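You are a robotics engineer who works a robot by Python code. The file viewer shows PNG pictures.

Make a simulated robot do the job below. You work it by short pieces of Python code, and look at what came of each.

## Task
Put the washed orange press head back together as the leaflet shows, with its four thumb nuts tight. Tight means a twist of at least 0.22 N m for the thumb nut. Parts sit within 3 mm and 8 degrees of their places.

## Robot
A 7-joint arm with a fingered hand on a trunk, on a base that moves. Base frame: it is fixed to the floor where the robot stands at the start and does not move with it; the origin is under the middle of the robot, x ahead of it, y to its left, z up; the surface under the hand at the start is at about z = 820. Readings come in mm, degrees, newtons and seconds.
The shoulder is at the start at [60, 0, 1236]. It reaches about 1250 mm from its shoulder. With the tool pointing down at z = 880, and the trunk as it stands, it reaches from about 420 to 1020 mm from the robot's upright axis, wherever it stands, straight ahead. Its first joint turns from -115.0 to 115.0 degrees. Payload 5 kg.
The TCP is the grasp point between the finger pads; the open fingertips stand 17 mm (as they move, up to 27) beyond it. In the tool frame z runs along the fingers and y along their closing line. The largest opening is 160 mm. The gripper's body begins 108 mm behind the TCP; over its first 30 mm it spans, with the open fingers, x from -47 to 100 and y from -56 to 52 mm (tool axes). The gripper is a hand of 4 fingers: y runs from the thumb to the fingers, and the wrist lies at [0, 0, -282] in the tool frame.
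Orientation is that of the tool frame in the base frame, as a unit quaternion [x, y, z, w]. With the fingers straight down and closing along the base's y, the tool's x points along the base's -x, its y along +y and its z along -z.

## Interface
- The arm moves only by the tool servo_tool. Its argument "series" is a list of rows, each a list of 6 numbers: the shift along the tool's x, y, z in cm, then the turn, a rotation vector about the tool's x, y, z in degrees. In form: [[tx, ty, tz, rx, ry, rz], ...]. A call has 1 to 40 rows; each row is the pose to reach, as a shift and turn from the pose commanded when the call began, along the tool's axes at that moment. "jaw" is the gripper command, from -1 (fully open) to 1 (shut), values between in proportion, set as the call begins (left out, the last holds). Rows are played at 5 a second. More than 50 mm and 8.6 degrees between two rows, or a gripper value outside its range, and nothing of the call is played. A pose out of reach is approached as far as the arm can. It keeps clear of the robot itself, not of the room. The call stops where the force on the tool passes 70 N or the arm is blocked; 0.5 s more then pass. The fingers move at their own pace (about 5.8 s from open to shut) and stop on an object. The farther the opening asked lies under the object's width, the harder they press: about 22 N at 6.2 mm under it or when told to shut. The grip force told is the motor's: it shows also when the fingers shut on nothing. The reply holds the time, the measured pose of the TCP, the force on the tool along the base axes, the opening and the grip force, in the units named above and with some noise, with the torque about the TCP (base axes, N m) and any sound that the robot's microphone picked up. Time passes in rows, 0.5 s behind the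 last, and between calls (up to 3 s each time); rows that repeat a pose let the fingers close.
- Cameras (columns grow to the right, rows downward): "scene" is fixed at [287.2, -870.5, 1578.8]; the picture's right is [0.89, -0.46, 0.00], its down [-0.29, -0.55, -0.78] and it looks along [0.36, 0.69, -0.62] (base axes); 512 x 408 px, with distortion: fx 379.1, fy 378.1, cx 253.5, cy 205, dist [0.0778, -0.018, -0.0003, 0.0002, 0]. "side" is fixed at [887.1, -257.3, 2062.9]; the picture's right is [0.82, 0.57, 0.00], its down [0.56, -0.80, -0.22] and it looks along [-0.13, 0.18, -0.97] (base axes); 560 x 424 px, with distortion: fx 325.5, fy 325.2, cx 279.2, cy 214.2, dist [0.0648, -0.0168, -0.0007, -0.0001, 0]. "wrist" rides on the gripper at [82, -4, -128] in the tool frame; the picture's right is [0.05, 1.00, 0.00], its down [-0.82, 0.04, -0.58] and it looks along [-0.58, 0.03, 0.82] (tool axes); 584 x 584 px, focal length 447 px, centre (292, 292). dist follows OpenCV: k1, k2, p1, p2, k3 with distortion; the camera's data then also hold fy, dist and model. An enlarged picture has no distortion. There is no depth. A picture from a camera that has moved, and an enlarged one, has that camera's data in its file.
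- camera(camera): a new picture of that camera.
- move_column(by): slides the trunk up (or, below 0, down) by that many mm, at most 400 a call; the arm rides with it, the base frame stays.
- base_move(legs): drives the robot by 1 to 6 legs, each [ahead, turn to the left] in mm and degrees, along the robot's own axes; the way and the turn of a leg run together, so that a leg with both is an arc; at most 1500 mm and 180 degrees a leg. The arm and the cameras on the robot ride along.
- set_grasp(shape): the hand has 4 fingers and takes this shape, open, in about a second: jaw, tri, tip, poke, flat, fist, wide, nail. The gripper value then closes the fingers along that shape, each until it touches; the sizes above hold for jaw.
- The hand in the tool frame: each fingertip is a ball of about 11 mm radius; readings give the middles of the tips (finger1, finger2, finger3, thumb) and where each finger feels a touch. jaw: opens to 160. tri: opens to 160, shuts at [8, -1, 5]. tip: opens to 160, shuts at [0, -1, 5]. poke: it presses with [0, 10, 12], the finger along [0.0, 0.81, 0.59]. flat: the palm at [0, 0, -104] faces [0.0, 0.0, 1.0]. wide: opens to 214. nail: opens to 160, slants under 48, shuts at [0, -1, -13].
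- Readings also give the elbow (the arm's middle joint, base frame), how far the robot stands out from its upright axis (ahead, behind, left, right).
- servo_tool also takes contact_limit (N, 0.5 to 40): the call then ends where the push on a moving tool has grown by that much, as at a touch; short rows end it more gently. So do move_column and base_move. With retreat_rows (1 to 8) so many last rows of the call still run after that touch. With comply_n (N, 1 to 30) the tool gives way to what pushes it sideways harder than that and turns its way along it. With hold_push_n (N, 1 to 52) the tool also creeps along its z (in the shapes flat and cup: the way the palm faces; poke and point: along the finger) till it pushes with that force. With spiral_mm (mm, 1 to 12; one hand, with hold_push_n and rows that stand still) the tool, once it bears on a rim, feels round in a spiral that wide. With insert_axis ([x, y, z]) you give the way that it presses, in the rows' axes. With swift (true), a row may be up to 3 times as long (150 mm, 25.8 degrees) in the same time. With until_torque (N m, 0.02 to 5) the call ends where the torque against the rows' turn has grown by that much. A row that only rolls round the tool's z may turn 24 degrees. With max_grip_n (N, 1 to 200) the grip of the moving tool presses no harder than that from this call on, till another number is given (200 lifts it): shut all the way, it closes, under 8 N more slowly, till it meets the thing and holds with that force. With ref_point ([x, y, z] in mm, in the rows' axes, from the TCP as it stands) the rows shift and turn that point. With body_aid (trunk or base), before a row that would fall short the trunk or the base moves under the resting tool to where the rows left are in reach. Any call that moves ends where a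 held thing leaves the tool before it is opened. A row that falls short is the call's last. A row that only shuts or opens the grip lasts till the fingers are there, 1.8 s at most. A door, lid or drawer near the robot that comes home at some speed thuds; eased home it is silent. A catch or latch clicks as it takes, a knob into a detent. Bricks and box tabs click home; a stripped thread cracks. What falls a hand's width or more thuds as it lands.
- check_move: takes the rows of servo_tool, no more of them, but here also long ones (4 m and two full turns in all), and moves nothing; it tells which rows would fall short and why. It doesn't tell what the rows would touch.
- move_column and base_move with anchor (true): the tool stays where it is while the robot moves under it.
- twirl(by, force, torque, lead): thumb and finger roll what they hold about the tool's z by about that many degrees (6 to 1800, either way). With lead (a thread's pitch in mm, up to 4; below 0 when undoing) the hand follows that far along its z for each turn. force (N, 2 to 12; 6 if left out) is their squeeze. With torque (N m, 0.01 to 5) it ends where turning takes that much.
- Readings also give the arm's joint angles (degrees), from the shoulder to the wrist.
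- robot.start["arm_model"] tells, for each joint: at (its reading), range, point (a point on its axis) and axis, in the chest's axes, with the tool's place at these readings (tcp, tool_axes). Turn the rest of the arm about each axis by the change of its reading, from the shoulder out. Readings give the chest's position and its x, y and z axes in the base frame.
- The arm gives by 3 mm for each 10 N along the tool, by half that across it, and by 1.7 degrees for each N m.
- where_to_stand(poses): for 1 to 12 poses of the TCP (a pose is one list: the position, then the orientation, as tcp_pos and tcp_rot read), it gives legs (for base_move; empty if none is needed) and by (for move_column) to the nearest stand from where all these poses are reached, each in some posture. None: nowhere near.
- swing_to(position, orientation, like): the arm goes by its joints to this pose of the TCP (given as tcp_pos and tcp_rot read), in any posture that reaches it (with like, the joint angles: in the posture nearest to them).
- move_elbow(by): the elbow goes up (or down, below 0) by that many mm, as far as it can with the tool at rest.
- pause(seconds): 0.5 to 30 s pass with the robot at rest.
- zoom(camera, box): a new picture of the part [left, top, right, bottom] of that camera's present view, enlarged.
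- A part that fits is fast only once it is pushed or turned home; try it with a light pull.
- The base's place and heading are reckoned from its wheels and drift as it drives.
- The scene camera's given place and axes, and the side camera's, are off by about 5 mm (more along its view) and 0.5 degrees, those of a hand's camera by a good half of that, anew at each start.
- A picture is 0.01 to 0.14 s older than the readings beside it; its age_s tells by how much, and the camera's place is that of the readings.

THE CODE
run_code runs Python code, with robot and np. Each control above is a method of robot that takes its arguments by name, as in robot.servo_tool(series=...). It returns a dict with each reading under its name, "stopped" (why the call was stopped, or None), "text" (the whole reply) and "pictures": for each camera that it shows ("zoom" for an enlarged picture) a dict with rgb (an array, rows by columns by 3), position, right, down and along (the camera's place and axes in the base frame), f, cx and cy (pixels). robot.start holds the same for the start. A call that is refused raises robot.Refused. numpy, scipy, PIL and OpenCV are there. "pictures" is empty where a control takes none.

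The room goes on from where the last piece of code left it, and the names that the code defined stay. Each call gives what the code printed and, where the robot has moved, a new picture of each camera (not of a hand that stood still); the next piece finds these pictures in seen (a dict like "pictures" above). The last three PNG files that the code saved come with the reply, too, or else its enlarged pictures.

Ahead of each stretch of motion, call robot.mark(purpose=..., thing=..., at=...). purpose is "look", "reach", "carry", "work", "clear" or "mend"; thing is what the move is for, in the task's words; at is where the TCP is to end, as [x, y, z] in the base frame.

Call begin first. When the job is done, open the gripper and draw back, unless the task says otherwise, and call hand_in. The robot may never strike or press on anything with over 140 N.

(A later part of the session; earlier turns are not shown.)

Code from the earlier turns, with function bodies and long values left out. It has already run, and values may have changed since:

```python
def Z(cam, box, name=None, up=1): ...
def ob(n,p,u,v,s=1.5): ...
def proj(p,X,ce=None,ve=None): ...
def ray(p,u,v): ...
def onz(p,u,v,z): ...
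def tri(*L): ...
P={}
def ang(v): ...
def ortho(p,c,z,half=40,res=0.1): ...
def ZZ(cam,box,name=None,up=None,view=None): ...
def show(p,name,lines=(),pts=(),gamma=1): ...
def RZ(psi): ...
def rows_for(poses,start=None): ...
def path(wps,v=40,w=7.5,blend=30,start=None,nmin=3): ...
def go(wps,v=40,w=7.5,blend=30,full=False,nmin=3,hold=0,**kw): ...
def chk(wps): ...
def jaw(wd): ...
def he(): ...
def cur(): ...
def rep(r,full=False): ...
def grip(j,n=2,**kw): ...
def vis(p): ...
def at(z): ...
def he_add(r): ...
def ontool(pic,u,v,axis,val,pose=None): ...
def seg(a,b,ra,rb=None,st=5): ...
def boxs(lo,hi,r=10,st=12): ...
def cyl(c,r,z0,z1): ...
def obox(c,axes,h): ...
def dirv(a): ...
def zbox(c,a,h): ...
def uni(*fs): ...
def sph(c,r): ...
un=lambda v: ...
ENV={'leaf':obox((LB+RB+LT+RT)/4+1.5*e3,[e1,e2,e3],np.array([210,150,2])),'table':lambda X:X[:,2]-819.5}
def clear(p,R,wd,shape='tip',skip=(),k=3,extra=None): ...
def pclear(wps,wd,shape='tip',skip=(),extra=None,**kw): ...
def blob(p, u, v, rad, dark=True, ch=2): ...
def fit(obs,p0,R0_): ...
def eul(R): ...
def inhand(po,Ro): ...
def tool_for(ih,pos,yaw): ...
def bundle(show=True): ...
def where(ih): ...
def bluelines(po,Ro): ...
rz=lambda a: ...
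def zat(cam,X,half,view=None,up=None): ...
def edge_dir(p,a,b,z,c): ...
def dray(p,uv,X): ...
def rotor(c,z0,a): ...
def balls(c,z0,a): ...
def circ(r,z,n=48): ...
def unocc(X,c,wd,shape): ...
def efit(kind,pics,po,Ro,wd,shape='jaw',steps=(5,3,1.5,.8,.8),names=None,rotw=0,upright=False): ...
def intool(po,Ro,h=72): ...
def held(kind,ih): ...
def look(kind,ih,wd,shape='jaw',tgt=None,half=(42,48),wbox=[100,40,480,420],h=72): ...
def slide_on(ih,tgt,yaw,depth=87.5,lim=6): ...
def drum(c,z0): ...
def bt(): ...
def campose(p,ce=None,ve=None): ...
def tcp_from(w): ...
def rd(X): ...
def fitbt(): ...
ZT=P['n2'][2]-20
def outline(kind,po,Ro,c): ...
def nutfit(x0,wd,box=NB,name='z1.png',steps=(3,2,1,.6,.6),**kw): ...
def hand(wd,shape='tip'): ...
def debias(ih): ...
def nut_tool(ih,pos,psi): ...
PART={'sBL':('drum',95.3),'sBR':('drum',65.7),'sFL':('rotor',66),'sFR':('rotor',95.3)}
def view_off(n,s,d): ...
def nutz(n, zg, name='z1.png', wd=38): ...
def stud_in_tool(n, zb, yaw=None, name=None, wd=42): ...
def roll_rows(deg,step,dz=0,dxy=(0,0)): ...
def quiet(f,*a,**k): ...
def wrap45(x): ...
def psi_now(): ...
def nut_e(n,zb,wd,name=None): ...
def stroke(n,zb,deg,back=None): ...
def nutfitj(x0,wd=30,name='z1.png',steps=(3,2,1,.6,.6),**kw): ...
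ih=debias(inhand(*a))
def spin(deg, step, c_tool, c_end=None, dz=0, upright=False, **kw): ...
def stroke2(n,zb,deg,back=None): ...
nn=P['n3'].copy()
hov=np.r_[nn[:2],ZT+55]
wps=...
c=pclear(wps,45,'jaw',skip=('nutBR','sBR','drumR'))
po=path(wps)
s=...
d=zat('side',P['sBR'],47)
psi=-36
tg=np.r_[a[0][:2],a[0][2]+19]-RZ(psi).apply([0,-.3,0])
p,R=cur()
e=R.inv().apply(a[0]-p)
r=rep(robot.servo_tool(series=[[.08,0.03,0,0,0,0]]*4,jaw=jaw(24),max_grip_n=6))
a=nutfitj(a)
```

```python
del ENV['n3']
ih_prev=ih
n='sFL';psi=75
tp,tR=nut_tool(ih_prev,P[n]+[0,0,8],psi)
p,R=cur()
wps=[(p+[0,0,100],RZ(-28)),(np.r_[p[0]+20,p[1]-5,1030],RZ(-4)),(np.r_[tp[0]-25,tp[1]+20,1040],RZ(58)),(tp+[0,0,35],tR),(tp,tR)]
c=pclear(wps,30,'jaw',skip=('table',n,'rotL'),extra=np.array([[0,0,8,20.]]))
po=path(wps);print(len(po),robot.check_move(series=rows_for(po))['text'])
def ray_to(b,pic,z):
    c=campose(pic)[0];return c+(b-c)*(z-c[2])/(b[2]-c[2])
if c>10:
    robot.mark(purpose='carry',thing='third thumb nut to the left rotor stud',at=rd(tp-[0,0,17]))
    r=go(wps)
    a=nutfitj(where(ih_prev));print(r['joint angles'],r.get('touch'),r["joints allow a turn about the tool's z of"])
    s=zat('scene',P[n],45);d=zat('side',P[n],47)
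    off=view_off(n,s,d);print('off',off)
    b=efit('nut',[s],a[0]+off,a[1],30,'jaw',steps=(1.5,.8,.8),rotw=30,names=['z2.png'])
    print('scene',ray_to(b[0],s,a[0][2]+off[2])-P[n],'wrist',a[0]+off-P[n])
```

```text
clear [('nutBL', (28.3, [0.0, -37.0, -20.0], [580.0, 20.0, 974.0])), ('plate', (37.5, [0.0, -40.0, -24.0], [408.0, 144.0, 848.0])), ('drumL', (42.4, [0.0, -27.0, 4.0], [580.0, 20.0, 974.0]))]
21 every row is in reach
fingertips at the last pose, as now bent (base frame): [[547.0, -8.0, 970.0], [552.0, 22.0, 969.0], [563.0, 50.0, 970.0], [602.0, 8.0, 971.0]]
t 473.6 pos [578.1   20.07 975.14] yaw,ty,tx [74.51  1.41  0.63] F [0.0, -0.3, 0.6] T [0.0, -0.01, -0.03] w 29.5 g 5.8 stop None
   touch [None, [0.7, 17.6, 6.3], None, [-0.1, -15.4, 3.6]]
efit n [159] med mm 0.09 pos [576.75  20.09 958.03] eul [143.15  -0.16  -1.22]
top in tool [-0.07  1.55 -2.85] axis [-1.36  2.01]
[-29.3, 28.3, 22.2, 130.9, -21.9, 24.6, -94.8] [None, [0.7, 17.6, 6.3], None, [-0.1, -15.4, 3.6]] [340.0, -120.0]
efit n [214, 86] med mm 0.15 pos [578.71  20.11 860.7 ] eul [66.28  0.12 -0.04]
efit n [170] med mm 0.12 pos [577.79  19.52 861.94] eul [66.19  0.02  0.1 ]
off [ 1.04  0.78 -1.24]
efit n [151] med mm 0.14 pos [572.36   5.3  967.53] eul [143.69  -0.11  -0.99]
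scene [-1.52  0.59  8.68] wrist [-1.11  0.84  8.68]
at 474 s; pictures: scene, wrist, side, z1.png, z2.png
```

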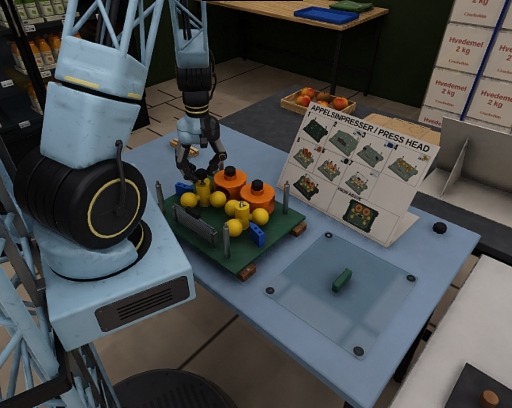

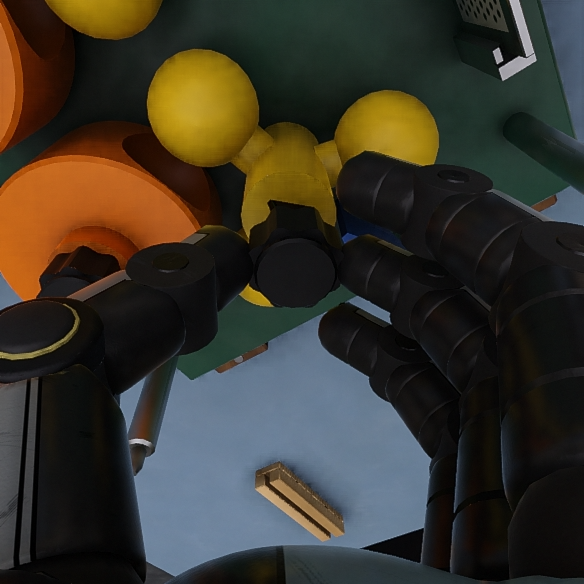

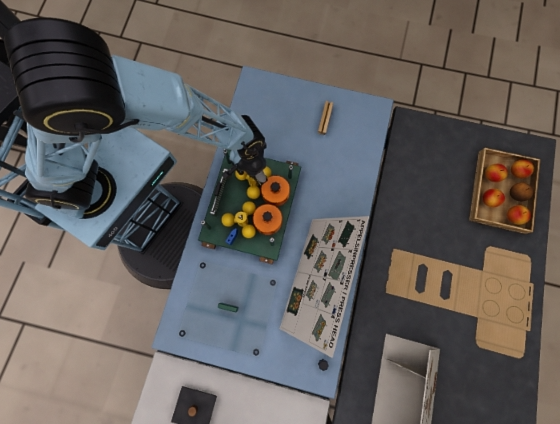

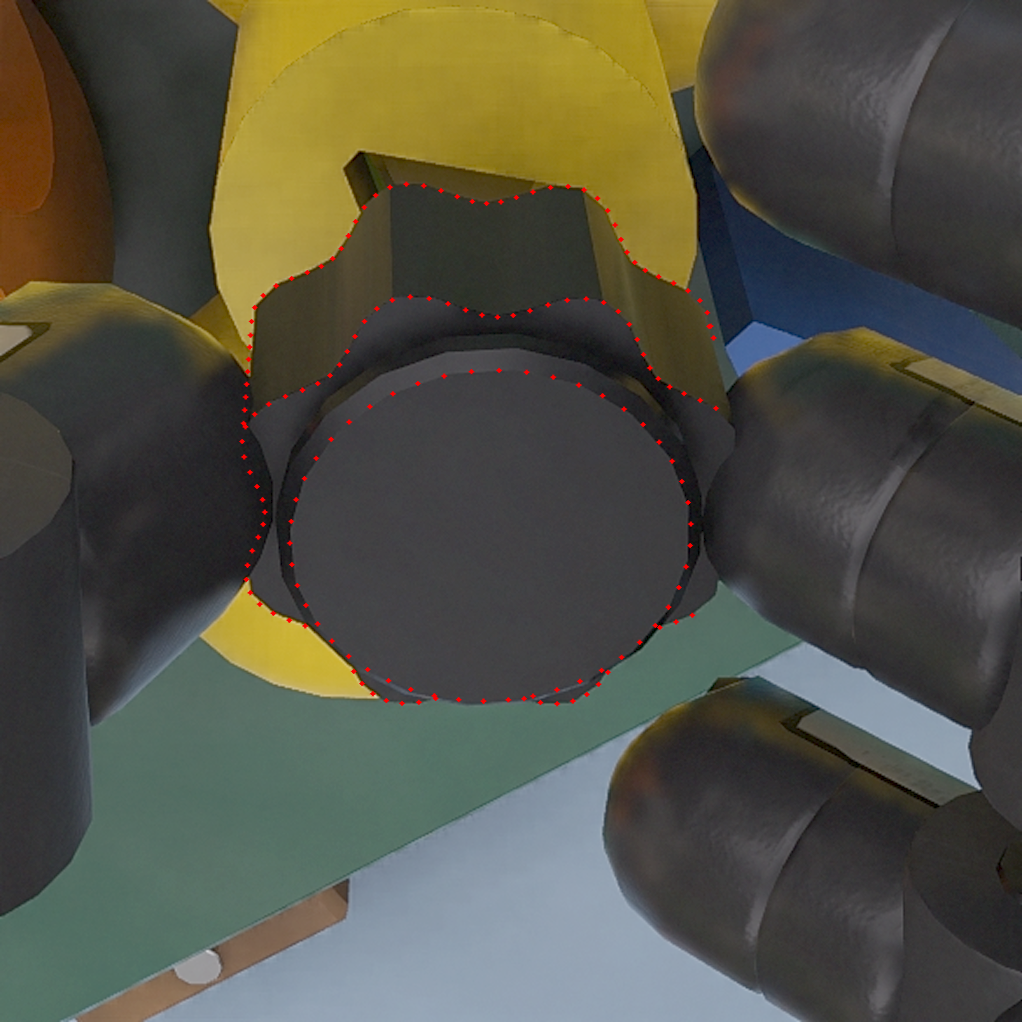

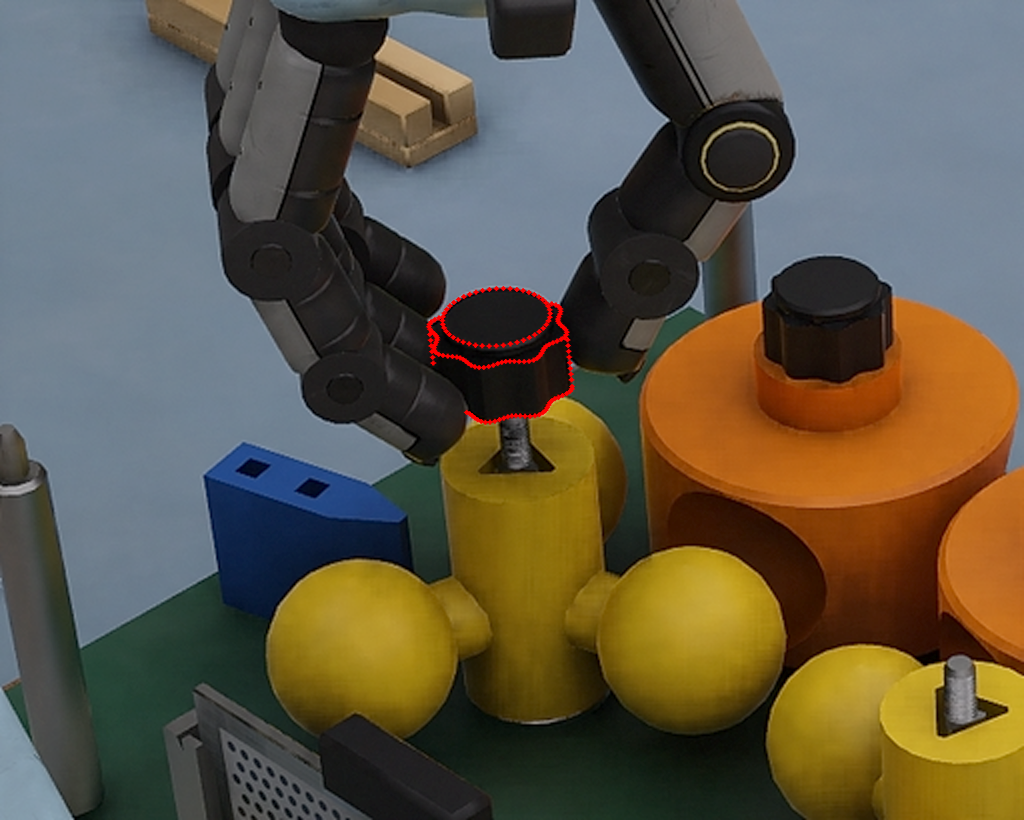

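```python
def nut_err(n,ih,name=None):
    a=quiet(nutfitj,where(ih),name=name)
    s=zat('scene',P[n],45);d=zat('side',P[n],47);off=quiet(view_off,n,s,d)
    b=quiet(efit,'nut',[s],a[0]+off,a[1],30,'jaw',steps=(1.5,.8,.8),rotw=30,names=['z2.png'])
    es=ray_to(b[0],s,a[0][2]+off[2])-P[n];ew=where(debias(inhand(*a)))[0]+off-P[n];print('scene',es,'wrist',ew,'tilt',eul(where(debias(inhand(*a)))[1])[1:])
    return (es+ew)/2,a
ih=debias(inhand(*a))
e=np.array([-1.3,.6,8.7])
tp,tR=nut_tool(ih,where(ih)[0]-e+[0,0,2.3],psi_now())
r=go([(tp,tR)],v=4,nmin=3)
e,a=nut_err(n,ih)
if np.linalg.norm(e[:2])<2 and e[2]>1:
    p,R=cur();q=p-np.r_[e[:2],0]
    r=go([(q-[0,0,.8],R),(q-[0,0,e[2]+10.5],R)],v=1.2,blend=.5,contact_limit=2)
    e,a=nut_err(n,ih,'z1.png')
```

```text
t 475.0 pos [578.54  20.53 968.14] yaw,ty,tx [75.16  1.65  0.65] F [0.4, 0.2, 0.3] T [-0.03, -0.03, -0.03] w 29.5 g 5.6 stop None
   touch [None, [0.0, 17.4, 6.1], None, [-0.6, -15.9, 3.9]]
scene [-1.93  0.3   3.04] wrist [-1.41  1.09  3.04] tilt [-0.1 -0.2]
t 478.4 pos [579.31  19.77 957.1 ] yaw,ty,tx [75.09  1.67  0.63] F [-0.8, -0.4, 0.2] T [-0.03, -0.01, 0.02] w 27.8 g 5.9 stop stopped in row 15: the force on the tool changed by as much as was asked; the commanded pose now lies on the row's line, as far along as the tool got
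   touch [None, [0.2, 18.0, 6.0], None, [0.2, -15.0, 3.6]]
   stopped in row 15 the force on the tool changed by as much as was asked; the commanded pose now lies on the row's line, as far along as the tool got
scene [-0.47 -0.2  -9.7 ] wrist [-0.    0.45 -9.7 ] tilt [-0.02 -0.13]
at 478 s; pictures: scene, wrist, side, z1.png, z2.png
```

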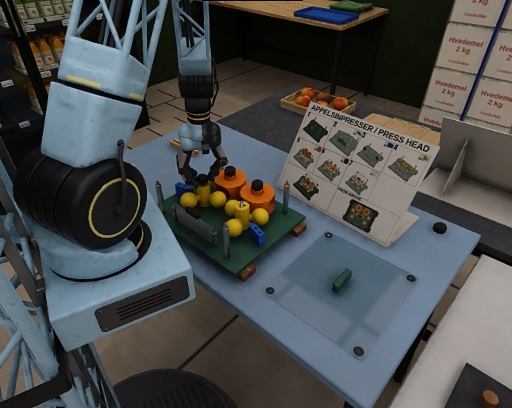

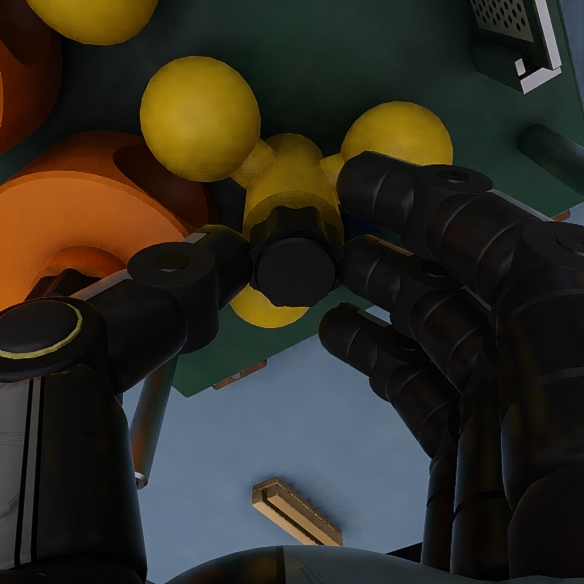

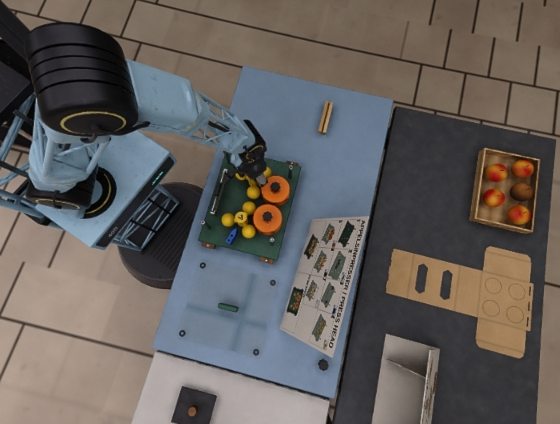

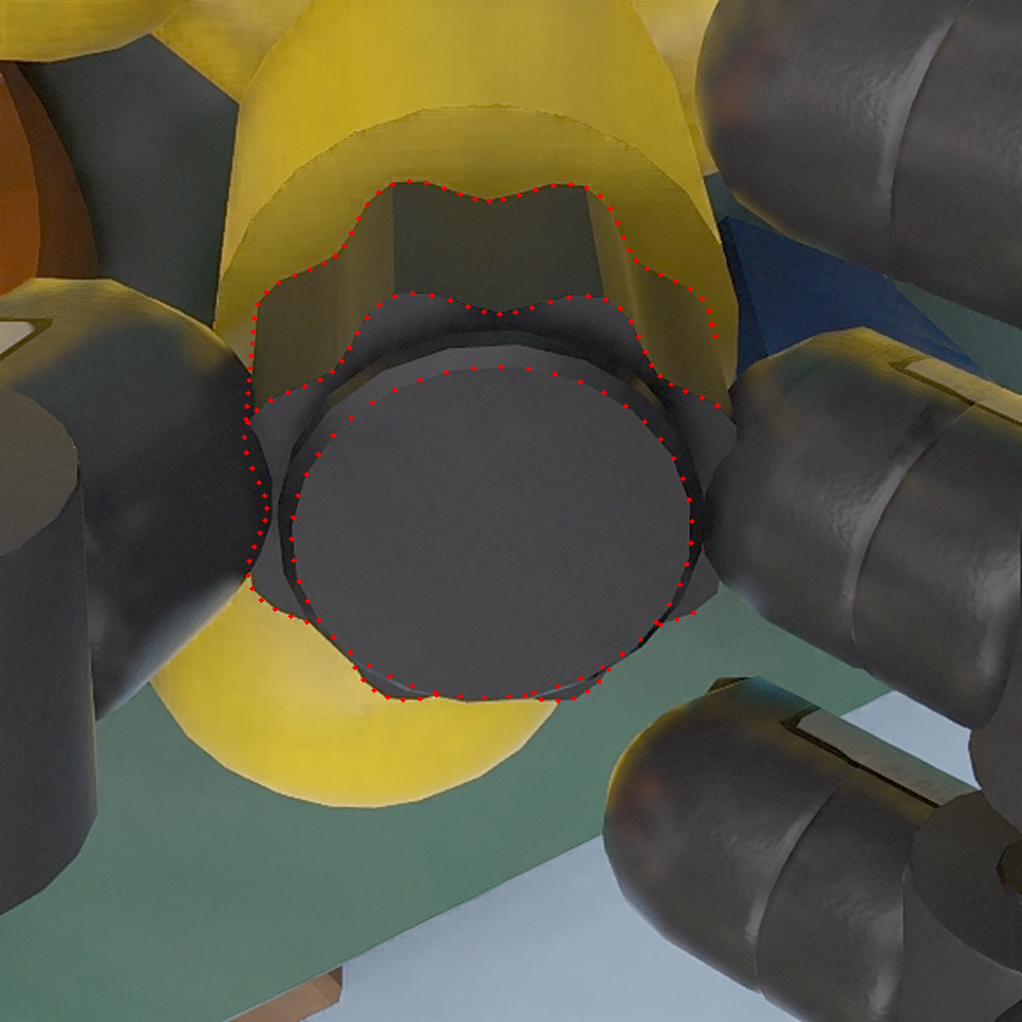

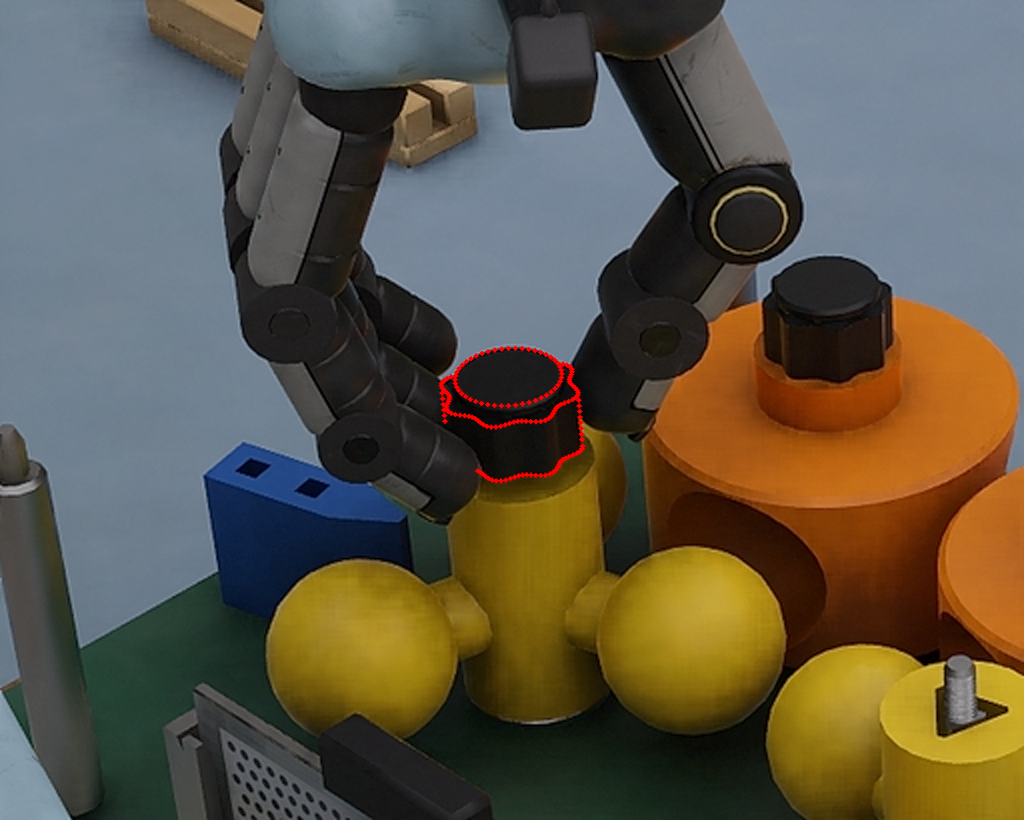

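```python
def stroke3(n,zb,deg,back=None):
    if back:
        e,rel,z_=nut_e(n,zb,30)
        quiet(grip,jaw(42),1,max_grip_n=20)
        e,rel,z_=nut_e(n,zb,42);p,R=cur();c=p+R.apply(e)
        r=spin(-back,21,[0,.6,8],c,float(np.clip(e[2]-18.0,-1.5,1.5))*.8,True)
        if r['stopped'] or 'touch' in r: return r,zb,'back'
        e,rel,z_=nut_e(n,zb,42);print(' open e',e,round(rel,1),round(z_,1))
        if np.abs(e[:2]-[0,1]).max()>3.5: return r,zb,'off'
        c=np.where(np.abs(e-[0,.6,18])>.7,(e-[0,.6,18])*.08,0)
        r=quiet(rep,robot.servo_tool(series=[[float(c[0]),float(c[1]),float(c[2]),0,0,0]]*(3 if c.any() else 1),jaw=jaw(23),max_grip_n=9))
    e,rel0,z_=nut_e(n,zb,30)
    dz=min(1.25*deg/360,max(zb-932.8,0))
    r=spin(deg,16,[0,float(np.clip(e[1],0,1.5)),8],None,dz,until_torque=0.085)
    zb=max(zb-1.25*deg/360,932.8);e,rel,z_=nut_e(n,zb,30,'z1.png');print(' end e',e,'slip',round(wrap45(rel-rel0),1),'z',round(z_,1),r['joint angles'])
    if r['stopped'] or abs(wrap45(rel-rel0))>7 or r['wrist_torque'][2]>0.08: return r,zb,'seated?'
    return r,zb,None
robot.mark(purpose='work',thing='third thumb nut: screw down',at=rd(np.r_[P[n][:2],951]))
zb=938.5
r,zb,why=stroke3(n,zb,245);print(zb,why)
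for i in range(5):
    if why: break
    r,zb,why=stroke3(n,zb,290,290);print(zb,why)
```

```text
t 482.4 pos [578.57  21.04 955.36] yaw,ty,tx [-169.89   -0.36   -1.64] F [-2.5, 0.5, -0.3] T [0.01, 0.0, 0.04] w 26.9 g 6.1 stop None
   touch [None, [-1.2, 16.3, 5.6], None, [0.3, -16.2, 4.8]]
 end e [ 0.3  -0.37 18.45] slip 3.1 z 936.9 [-87.9, 37.6, -44.3, 130.6, 50.1, 31.9, 84.6]
937.6493055555555 None
t 487.3 pos [579.91  22.09 956.87] yaw,ty,tx [119.97   0.13  -0.18] F [-0.8, 0.2, -0.1] T [0.02, 0.0, 0.02] w 41.0 g 0.0 stop None
 open e [ 0.3   1.92 18.41] -15.6 938.5
t 492.9 pos [579.53  21.67 954.88] yaw,ty,tx [-170.36   -0.27    0.08] F [0.3, 1.8, 0.2] T [-0.01, -0.03, 0.05] w 24.6 g 4.8 stop None
   touch [None, [0.6, 17.4, 7.2], None, [-0.7, -14.8, 4.2]]
 end e [ 0.47  1.18 18.25] slip 11.3 z 936.6 [-85.9, 36.4, -42.4, 131.5, 52.2, 30.2, 82.6]
936.6423611111111 seated?
at 493 s; pictures: scene, wrist, side, z1.png
```

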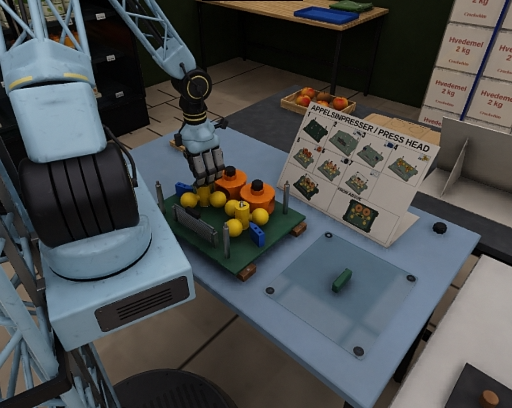

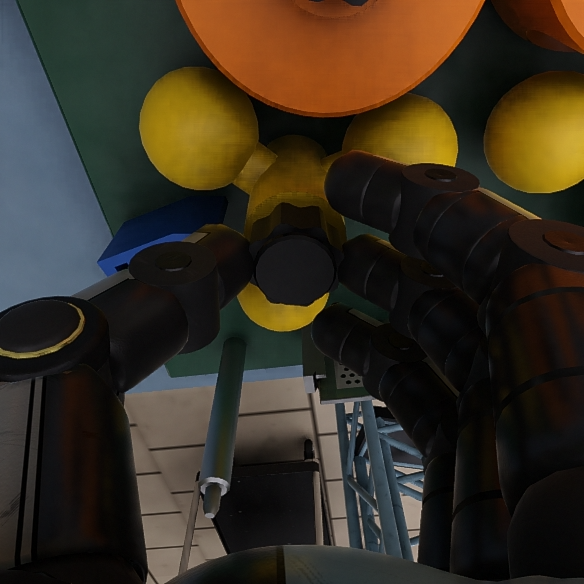

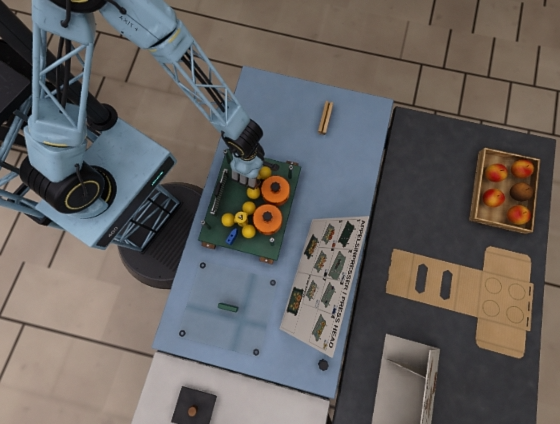

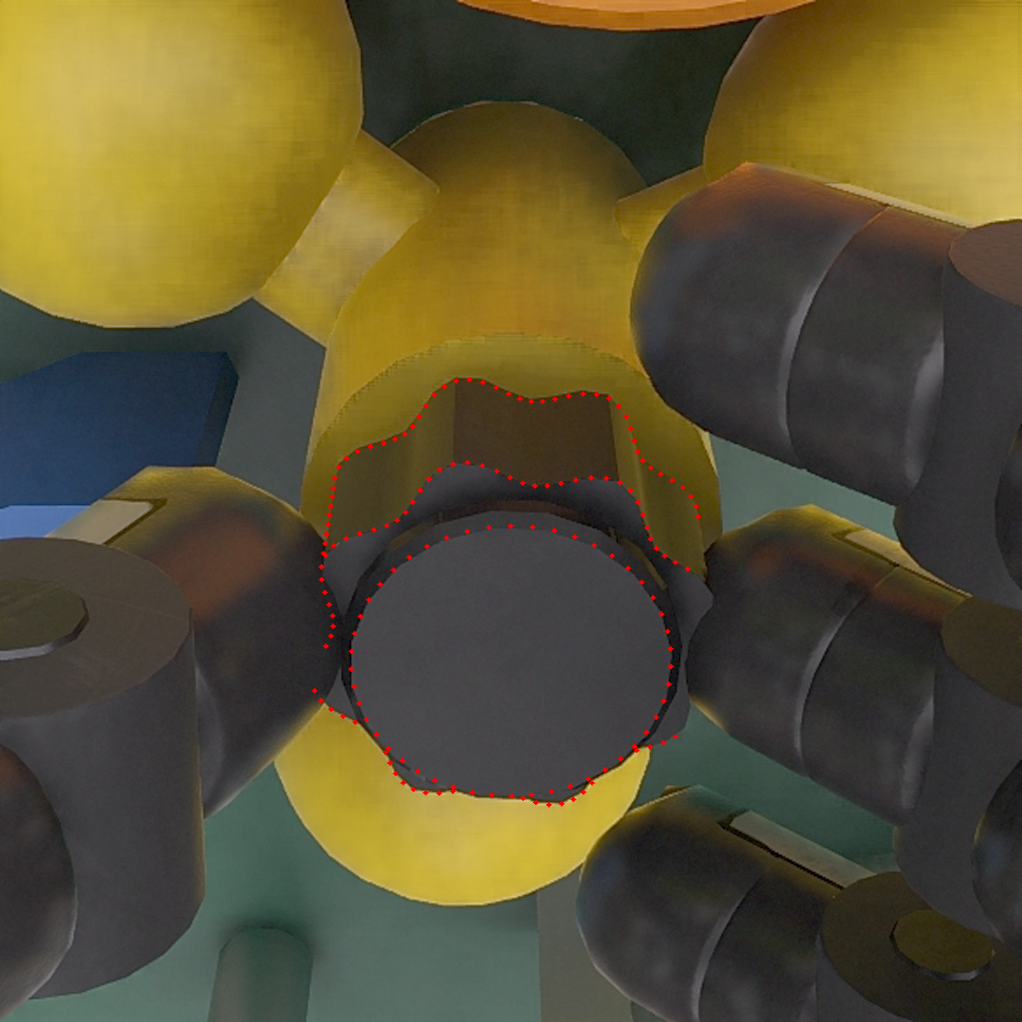

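```python
for i in range(4):
    r,zb,why=stroke3(n,zb,285,285);print(zb,why)
    if why in('back','off') or r['stopped'] or (why and zb<934): break
```

```text
t 498.0 pos [578.33  20.53 955.57] yaw,ty,tx [115.15   0.01  -0.34] F [0.8, 1.7, 0.4] T [-0.01, -0.01, 0.0] w 42.5 g 0.0 stop None
 open e [ 0.02  0.75 18.31] -19.6 937.3
t 503.8 pos [578.21  21.63 953.33] yaw,ty,tx [-170.24   -0.38    0.09] F [-3.9, 1.7, -0.5] T [0.02, -0.03, 0.03] w 24.8 g 7.4 stop None
   touch [None, [1.3, 18.1, 5.9], None, [-1.2, -14.6, 4.4]]
 end e [ 0.51  1.46 18.16] slip 12.6 z 935.2 [-86.3, 36.7, -42.8, 131.4, 52.8, 30.4, 82.1]
935.6527777777777 seated?
t 509.7 pos [578.58  19.55 953.95] yaw,ty,tx [115.18  -0.29   0.12] F [0.4, -0.1, 0.6] T [-0.01, -0.02, -0.01] w 40.6 g 0.0 stop None
 open e [-0.83  0.41 18.68] 22.4 935.3
t 515.6 pos [577.17  22.13 951.85] yaw,ty,tx [-170.29    0.3     0.18] F [-2.2, 2.0, 0.1] T [0.01, 0.01, 0.03] w 24.5 g 5.9 stop None
   touch [None, [2.0, 19.3, 6.9], None, [-2.4, -14.1, 4.2]]
 end e [ 1.29  1.99 17.49] slip 10.3 z 934.3 [-85.3, 36.7, -41.9, 131.2, 52.3, 30.7, 82.4]
934.6631944444443 seated?
t 520.6 pos [580.17  20.45 953.28] yaw,ty,tx [114.95  -0.38  -0.04] F [0.1, 0.3, 0.2] T [-0.01, 0.0, 0.01] w 41.3 g 0.0 stop None
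 open e [-0.4   0.82 18.21] 17.1 935.1
t 526.3 pos [578.33  20.44 952.15] yaw,ty,tx [-170.06   -0.14    0.45] F [0.8, 1.5, -0.1] T [-0.02, 0.03, 0.04] w 29.0 g 9.0 stop None
   touch [None, [-1.8, 17.9, 7.5], None, [1.2, -16.3, 2.9]]
 end e [ 0.    1.21 17.62] slip -0.1 z 934.5 [-85.0, 36.5, -41.6, 131.5, 53.1, 29.8, 81.3]
933.673611111111 None
t 531.5 pos [580.33  20.04 951.17] yaw,ty,tx [115.24  -0.07  -0.54] F [-0.2, 0.7, -0.1] T [-0.01, -0.04, 0.0] w 43.1 g 0.1 stop None
 open e [-0.6   0.69 18.14] 1.9 933.0
t 535.7 pos [578.23  17.33 951.73] yaw,ty,tx [-26.93   0.4    0.75] F [1.7, -1.6, -0.3] T [0.0, -0.03, -0.05] w 26.3 g 9.6 stop stopped in row 12: the torque grew by the amount asked; the commanded pose is now the measured one
   touch [None, [-2.0, 19.8, 7.9], None, [2.6, -15.0, 3.9]]
   stopped in row 12 the torque grew by the amount asked; the commanded pose is now the measured one
 end e [ 1.26  2.27 17.55] slip 11.8 z 934.2 [-53.9, 28.9, -5.8, 131.8, 11.0, 19.4, -24.1]
932.8 seated?
at 536 s; pictures: scene, wrist, side, z1.png
```

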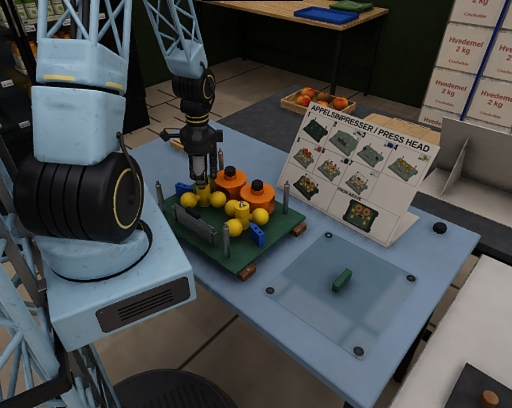

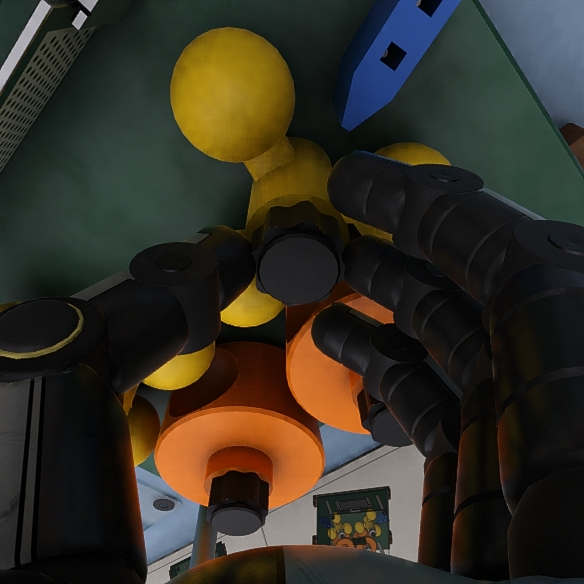

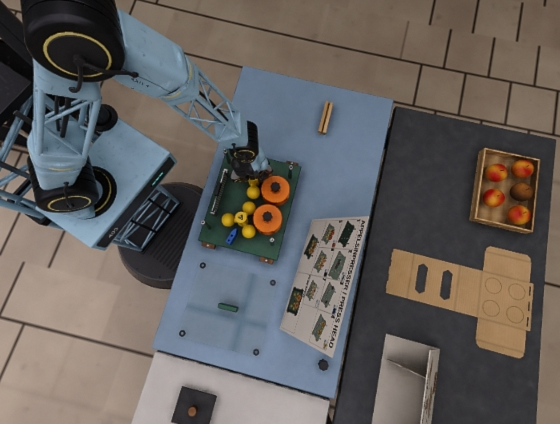

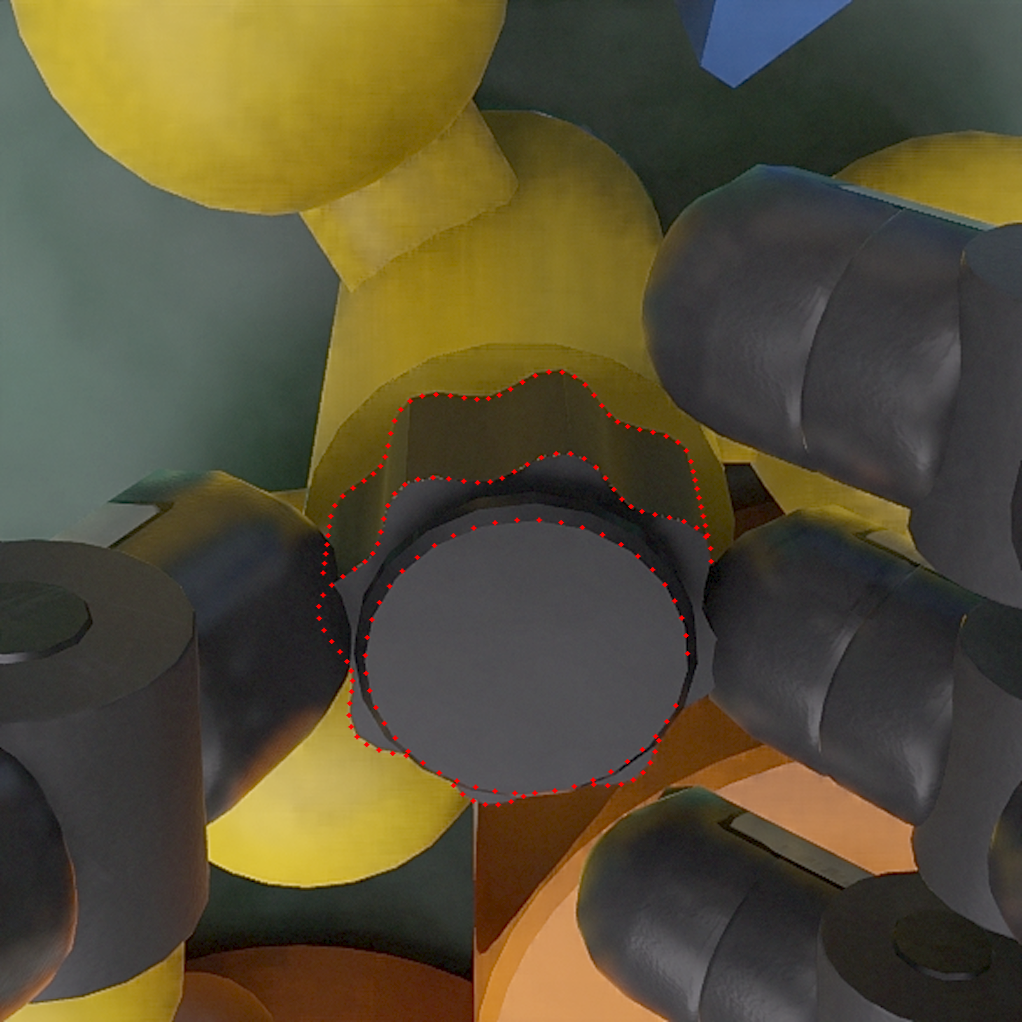

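```python
robot.mark(purpose='work',thing='third thumb nut: tighten',at=rd(cur()[0]))
e0,rel0,_=nut_e(n,932.8,26);print(e0,rel0,psi_now())
rows=[[.08,0,0,0,0,0]]*2+[[.08,0,0,0,0,x[5]] for x in roll_rows(70,2.5)]
r=rep(robot.servo_tool(series=rows,ref_point=[0,2,0],jaw=jaw(18),max_grip_n=20,until_torque=0.32))
e1,rel1,_=nut_e(n,932.8,26,'z1.png');print(e1,rel1,psi_now());print(r['text'][-200:])
```

```text
[ 1.29  2.27 17.5 ] 14.135714070106033 -26.933128279985812
t 537.6 pos [578.02  15.85 952.33] yaw,ty,tx [-32.06   0.23   0.96] F [2.9, -1.8, 0.4] T [0.07, -0.01, 0.31] w 23.1 g 17.8 stop stopped in row 6: the torque grew by the amount asked; the commanded pose is now the measured one
   touch [None, [-1.9, 20.9, 6.7], None, [1.4, -14.3, 4.5]]
   stopped in row 6 the torque grew by the amount asked; the commanded pose is now the measured one
[ 0.82  3.33 17.79] 17.645098225146313 -32.05971890069491
, -348.0, 1236.4]
chest axes: [[1.0, 0.0062, -0.0001], [-0.0062, 1.0, -0.0001], [0.0001, 0.0001, 1.0]]
stopped in row 6: the torque grew by the amount asked; the commanded pose is now the measured one
at 538 s; pictures: scene, wrist, side, z1.png
```

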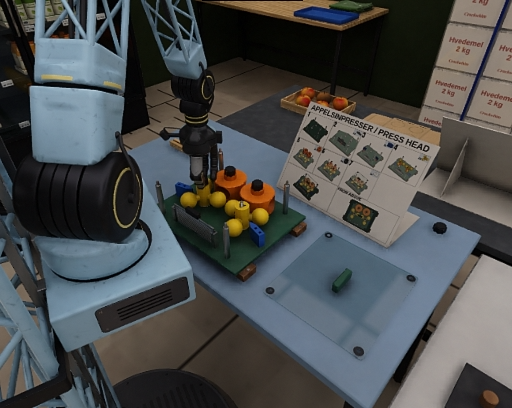

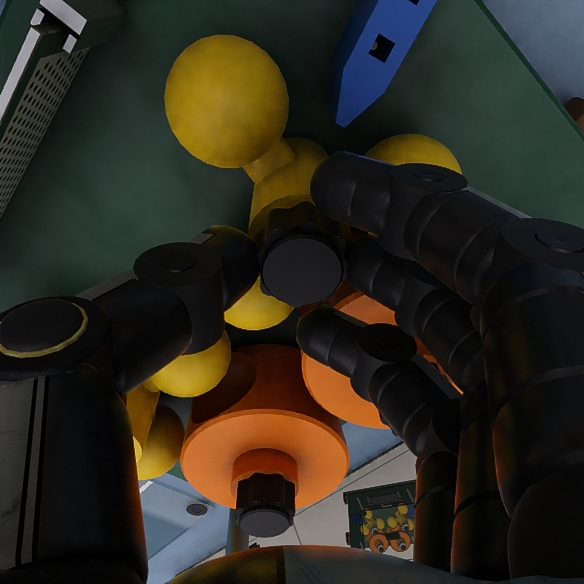

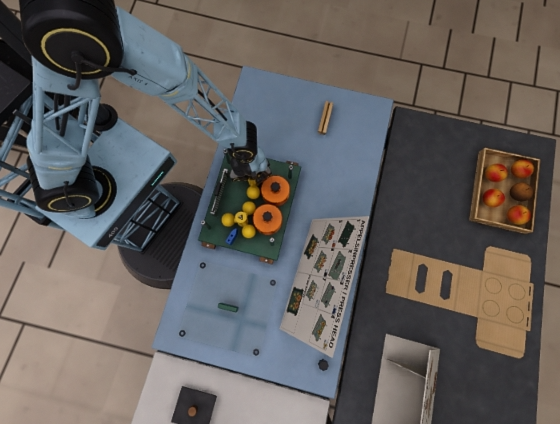

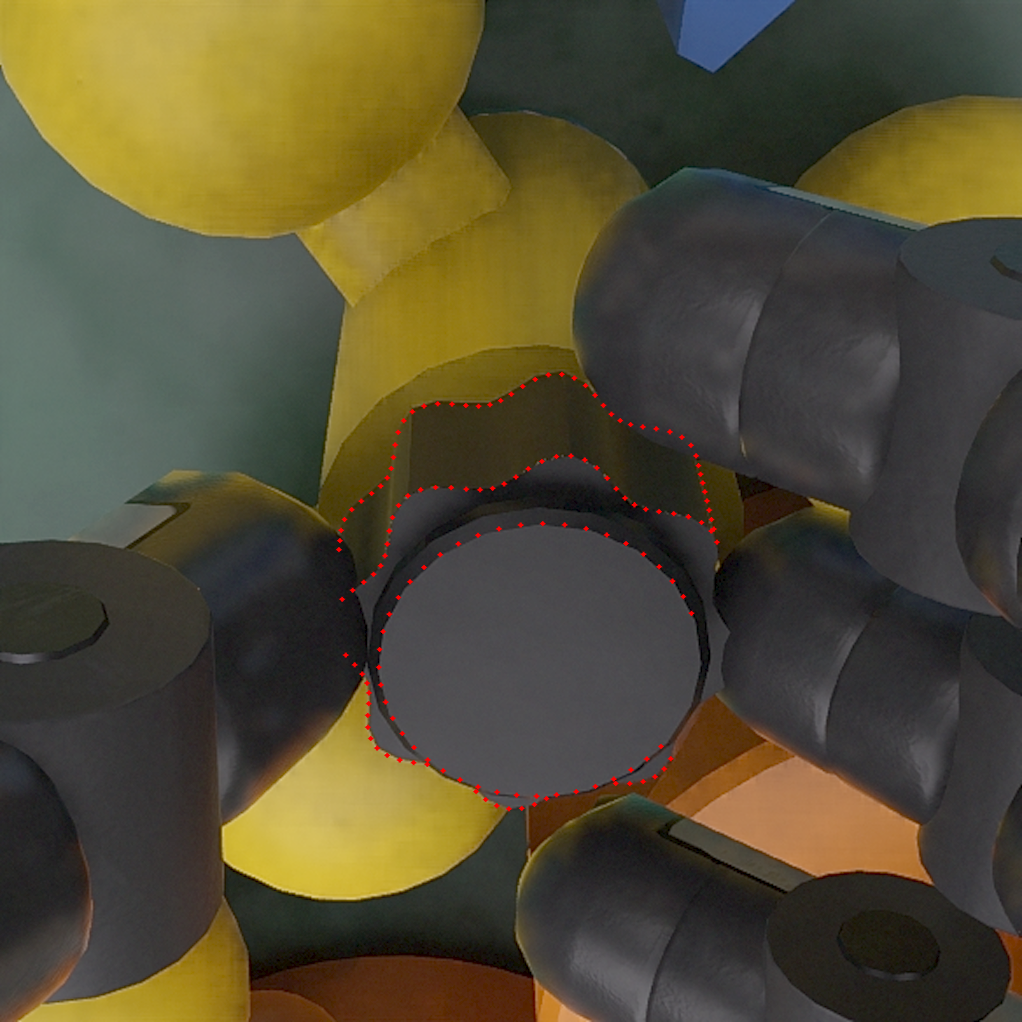

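```python
ENV['nutFL']=(lambda X,c=P['sFL'].copy(): np.maximum(np.hypot(X[:,0]-c[0],X[:,1]-c[1])-17.8,X[:,2]-953))
p,R=cur();wr=p+R.apply([0,0,-282])
s=zat('scene',wr+[0,0,-20],90)
c=campose(s)[0];u=np.cross(wr-c,[0,0,1]);u/=np.linalg.norm(u)
pts=np.array([p+R.apply([0,0,-h])+u*k for h in (130,170,210,245,282,320) for k in (-60,-50,-40,-30,0,30,40,50,60)])
show(s,'z1.png',pts=pts,gamma=.6)
for s_ in range(60,181,10): print(s_,clear(np.r_[P['n4'][:2],ZT+19],RZ(s_),45,'jaw',skip=('n4','table'),k=2),min(clear(np.r_[P['n4'][:2],z],RZ(s_),45,'jaw',skip=('n4','table'),k=1)[0][0] for z in range(840,1120,20)))
d=zat('side',P['n4']+[-60,20,80],70);show(d,'z2.png',gamma=.7)
s=zat('scene',P['n4']+[-60,20,110],80);show(s,'z3.png',gamma=.7)
```

```text
60 [(11.9, 'leaf', [0.0, 0.0, -282.0]), (12.6, 'foot', [-30.0, 32.0, 6.0])] -3.8
70 [(11.9, 'leaf', [0.0, 0.0, -282.0]), (13.2, 'foot', [-30.0, 32.0, 6.0])] -5.9
80 [(11.9, 'leaf', [0.0, 0.0, -282.0]), (15.0, 'foot', [-30.0, 32.0, 6.0])] -1.4
90 [(11.9, 'leaf', [0.0, 0.0, -282.0]), (18.0, 'foot', [-30.0, 32.0, 6.0])] 4.1
100 [(11.9, 'leaf', [0.0, 0.0, -282.0]), (22.2, 'foot', [-30.0, 32.0, 6.0])] 10.1
110 [(11.9, 'leaf', [0.0, 0.0, -282.0]), (27.4, 'foot', [-30.0, 32.0, 6.0])] 11.8
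120 [(11.9, 'leaf', [0.0, 0.0, -282.0]), (33.5, 'foot', [-30.0, 32.0, 6.0])] 9.8
130 [(11.9, 'leaf', [0.0, 0.0, -282.0]), (40.3, 'foot', [-30.0, 32.0, 6.0])] 10.3
140 [(11.9, 'leaf', [0.0, 0.0, -282.0]), (39.9, 'foot', [0.0, -34.0, 4.0])] 10.9
150 [(11.9, 'leaf', [0.0, 0.0, -282.0]), (34.5, 'foot', [0.0, -34.0, 4.0])] 11.8
160 [(11.9, 'leaf', [0.0, 0.0, -282.0]), (29.6, 'foot', [0.0, -34.0, 4.0])] 9.3
170 [(11.9, 'leaf', [0.0, 0.0, -282.0]), (25.8, 'foot', [0.0, -34.0, 4.0])] 1.6
180 [(11.9, 'leaf', [0.0, 0.0, -282.0]), (23.6, 'foot', [0.0, -34.0, 4.0])] -1.4
at 538 s; pictures: z1.png, z2.png, z3.png
```

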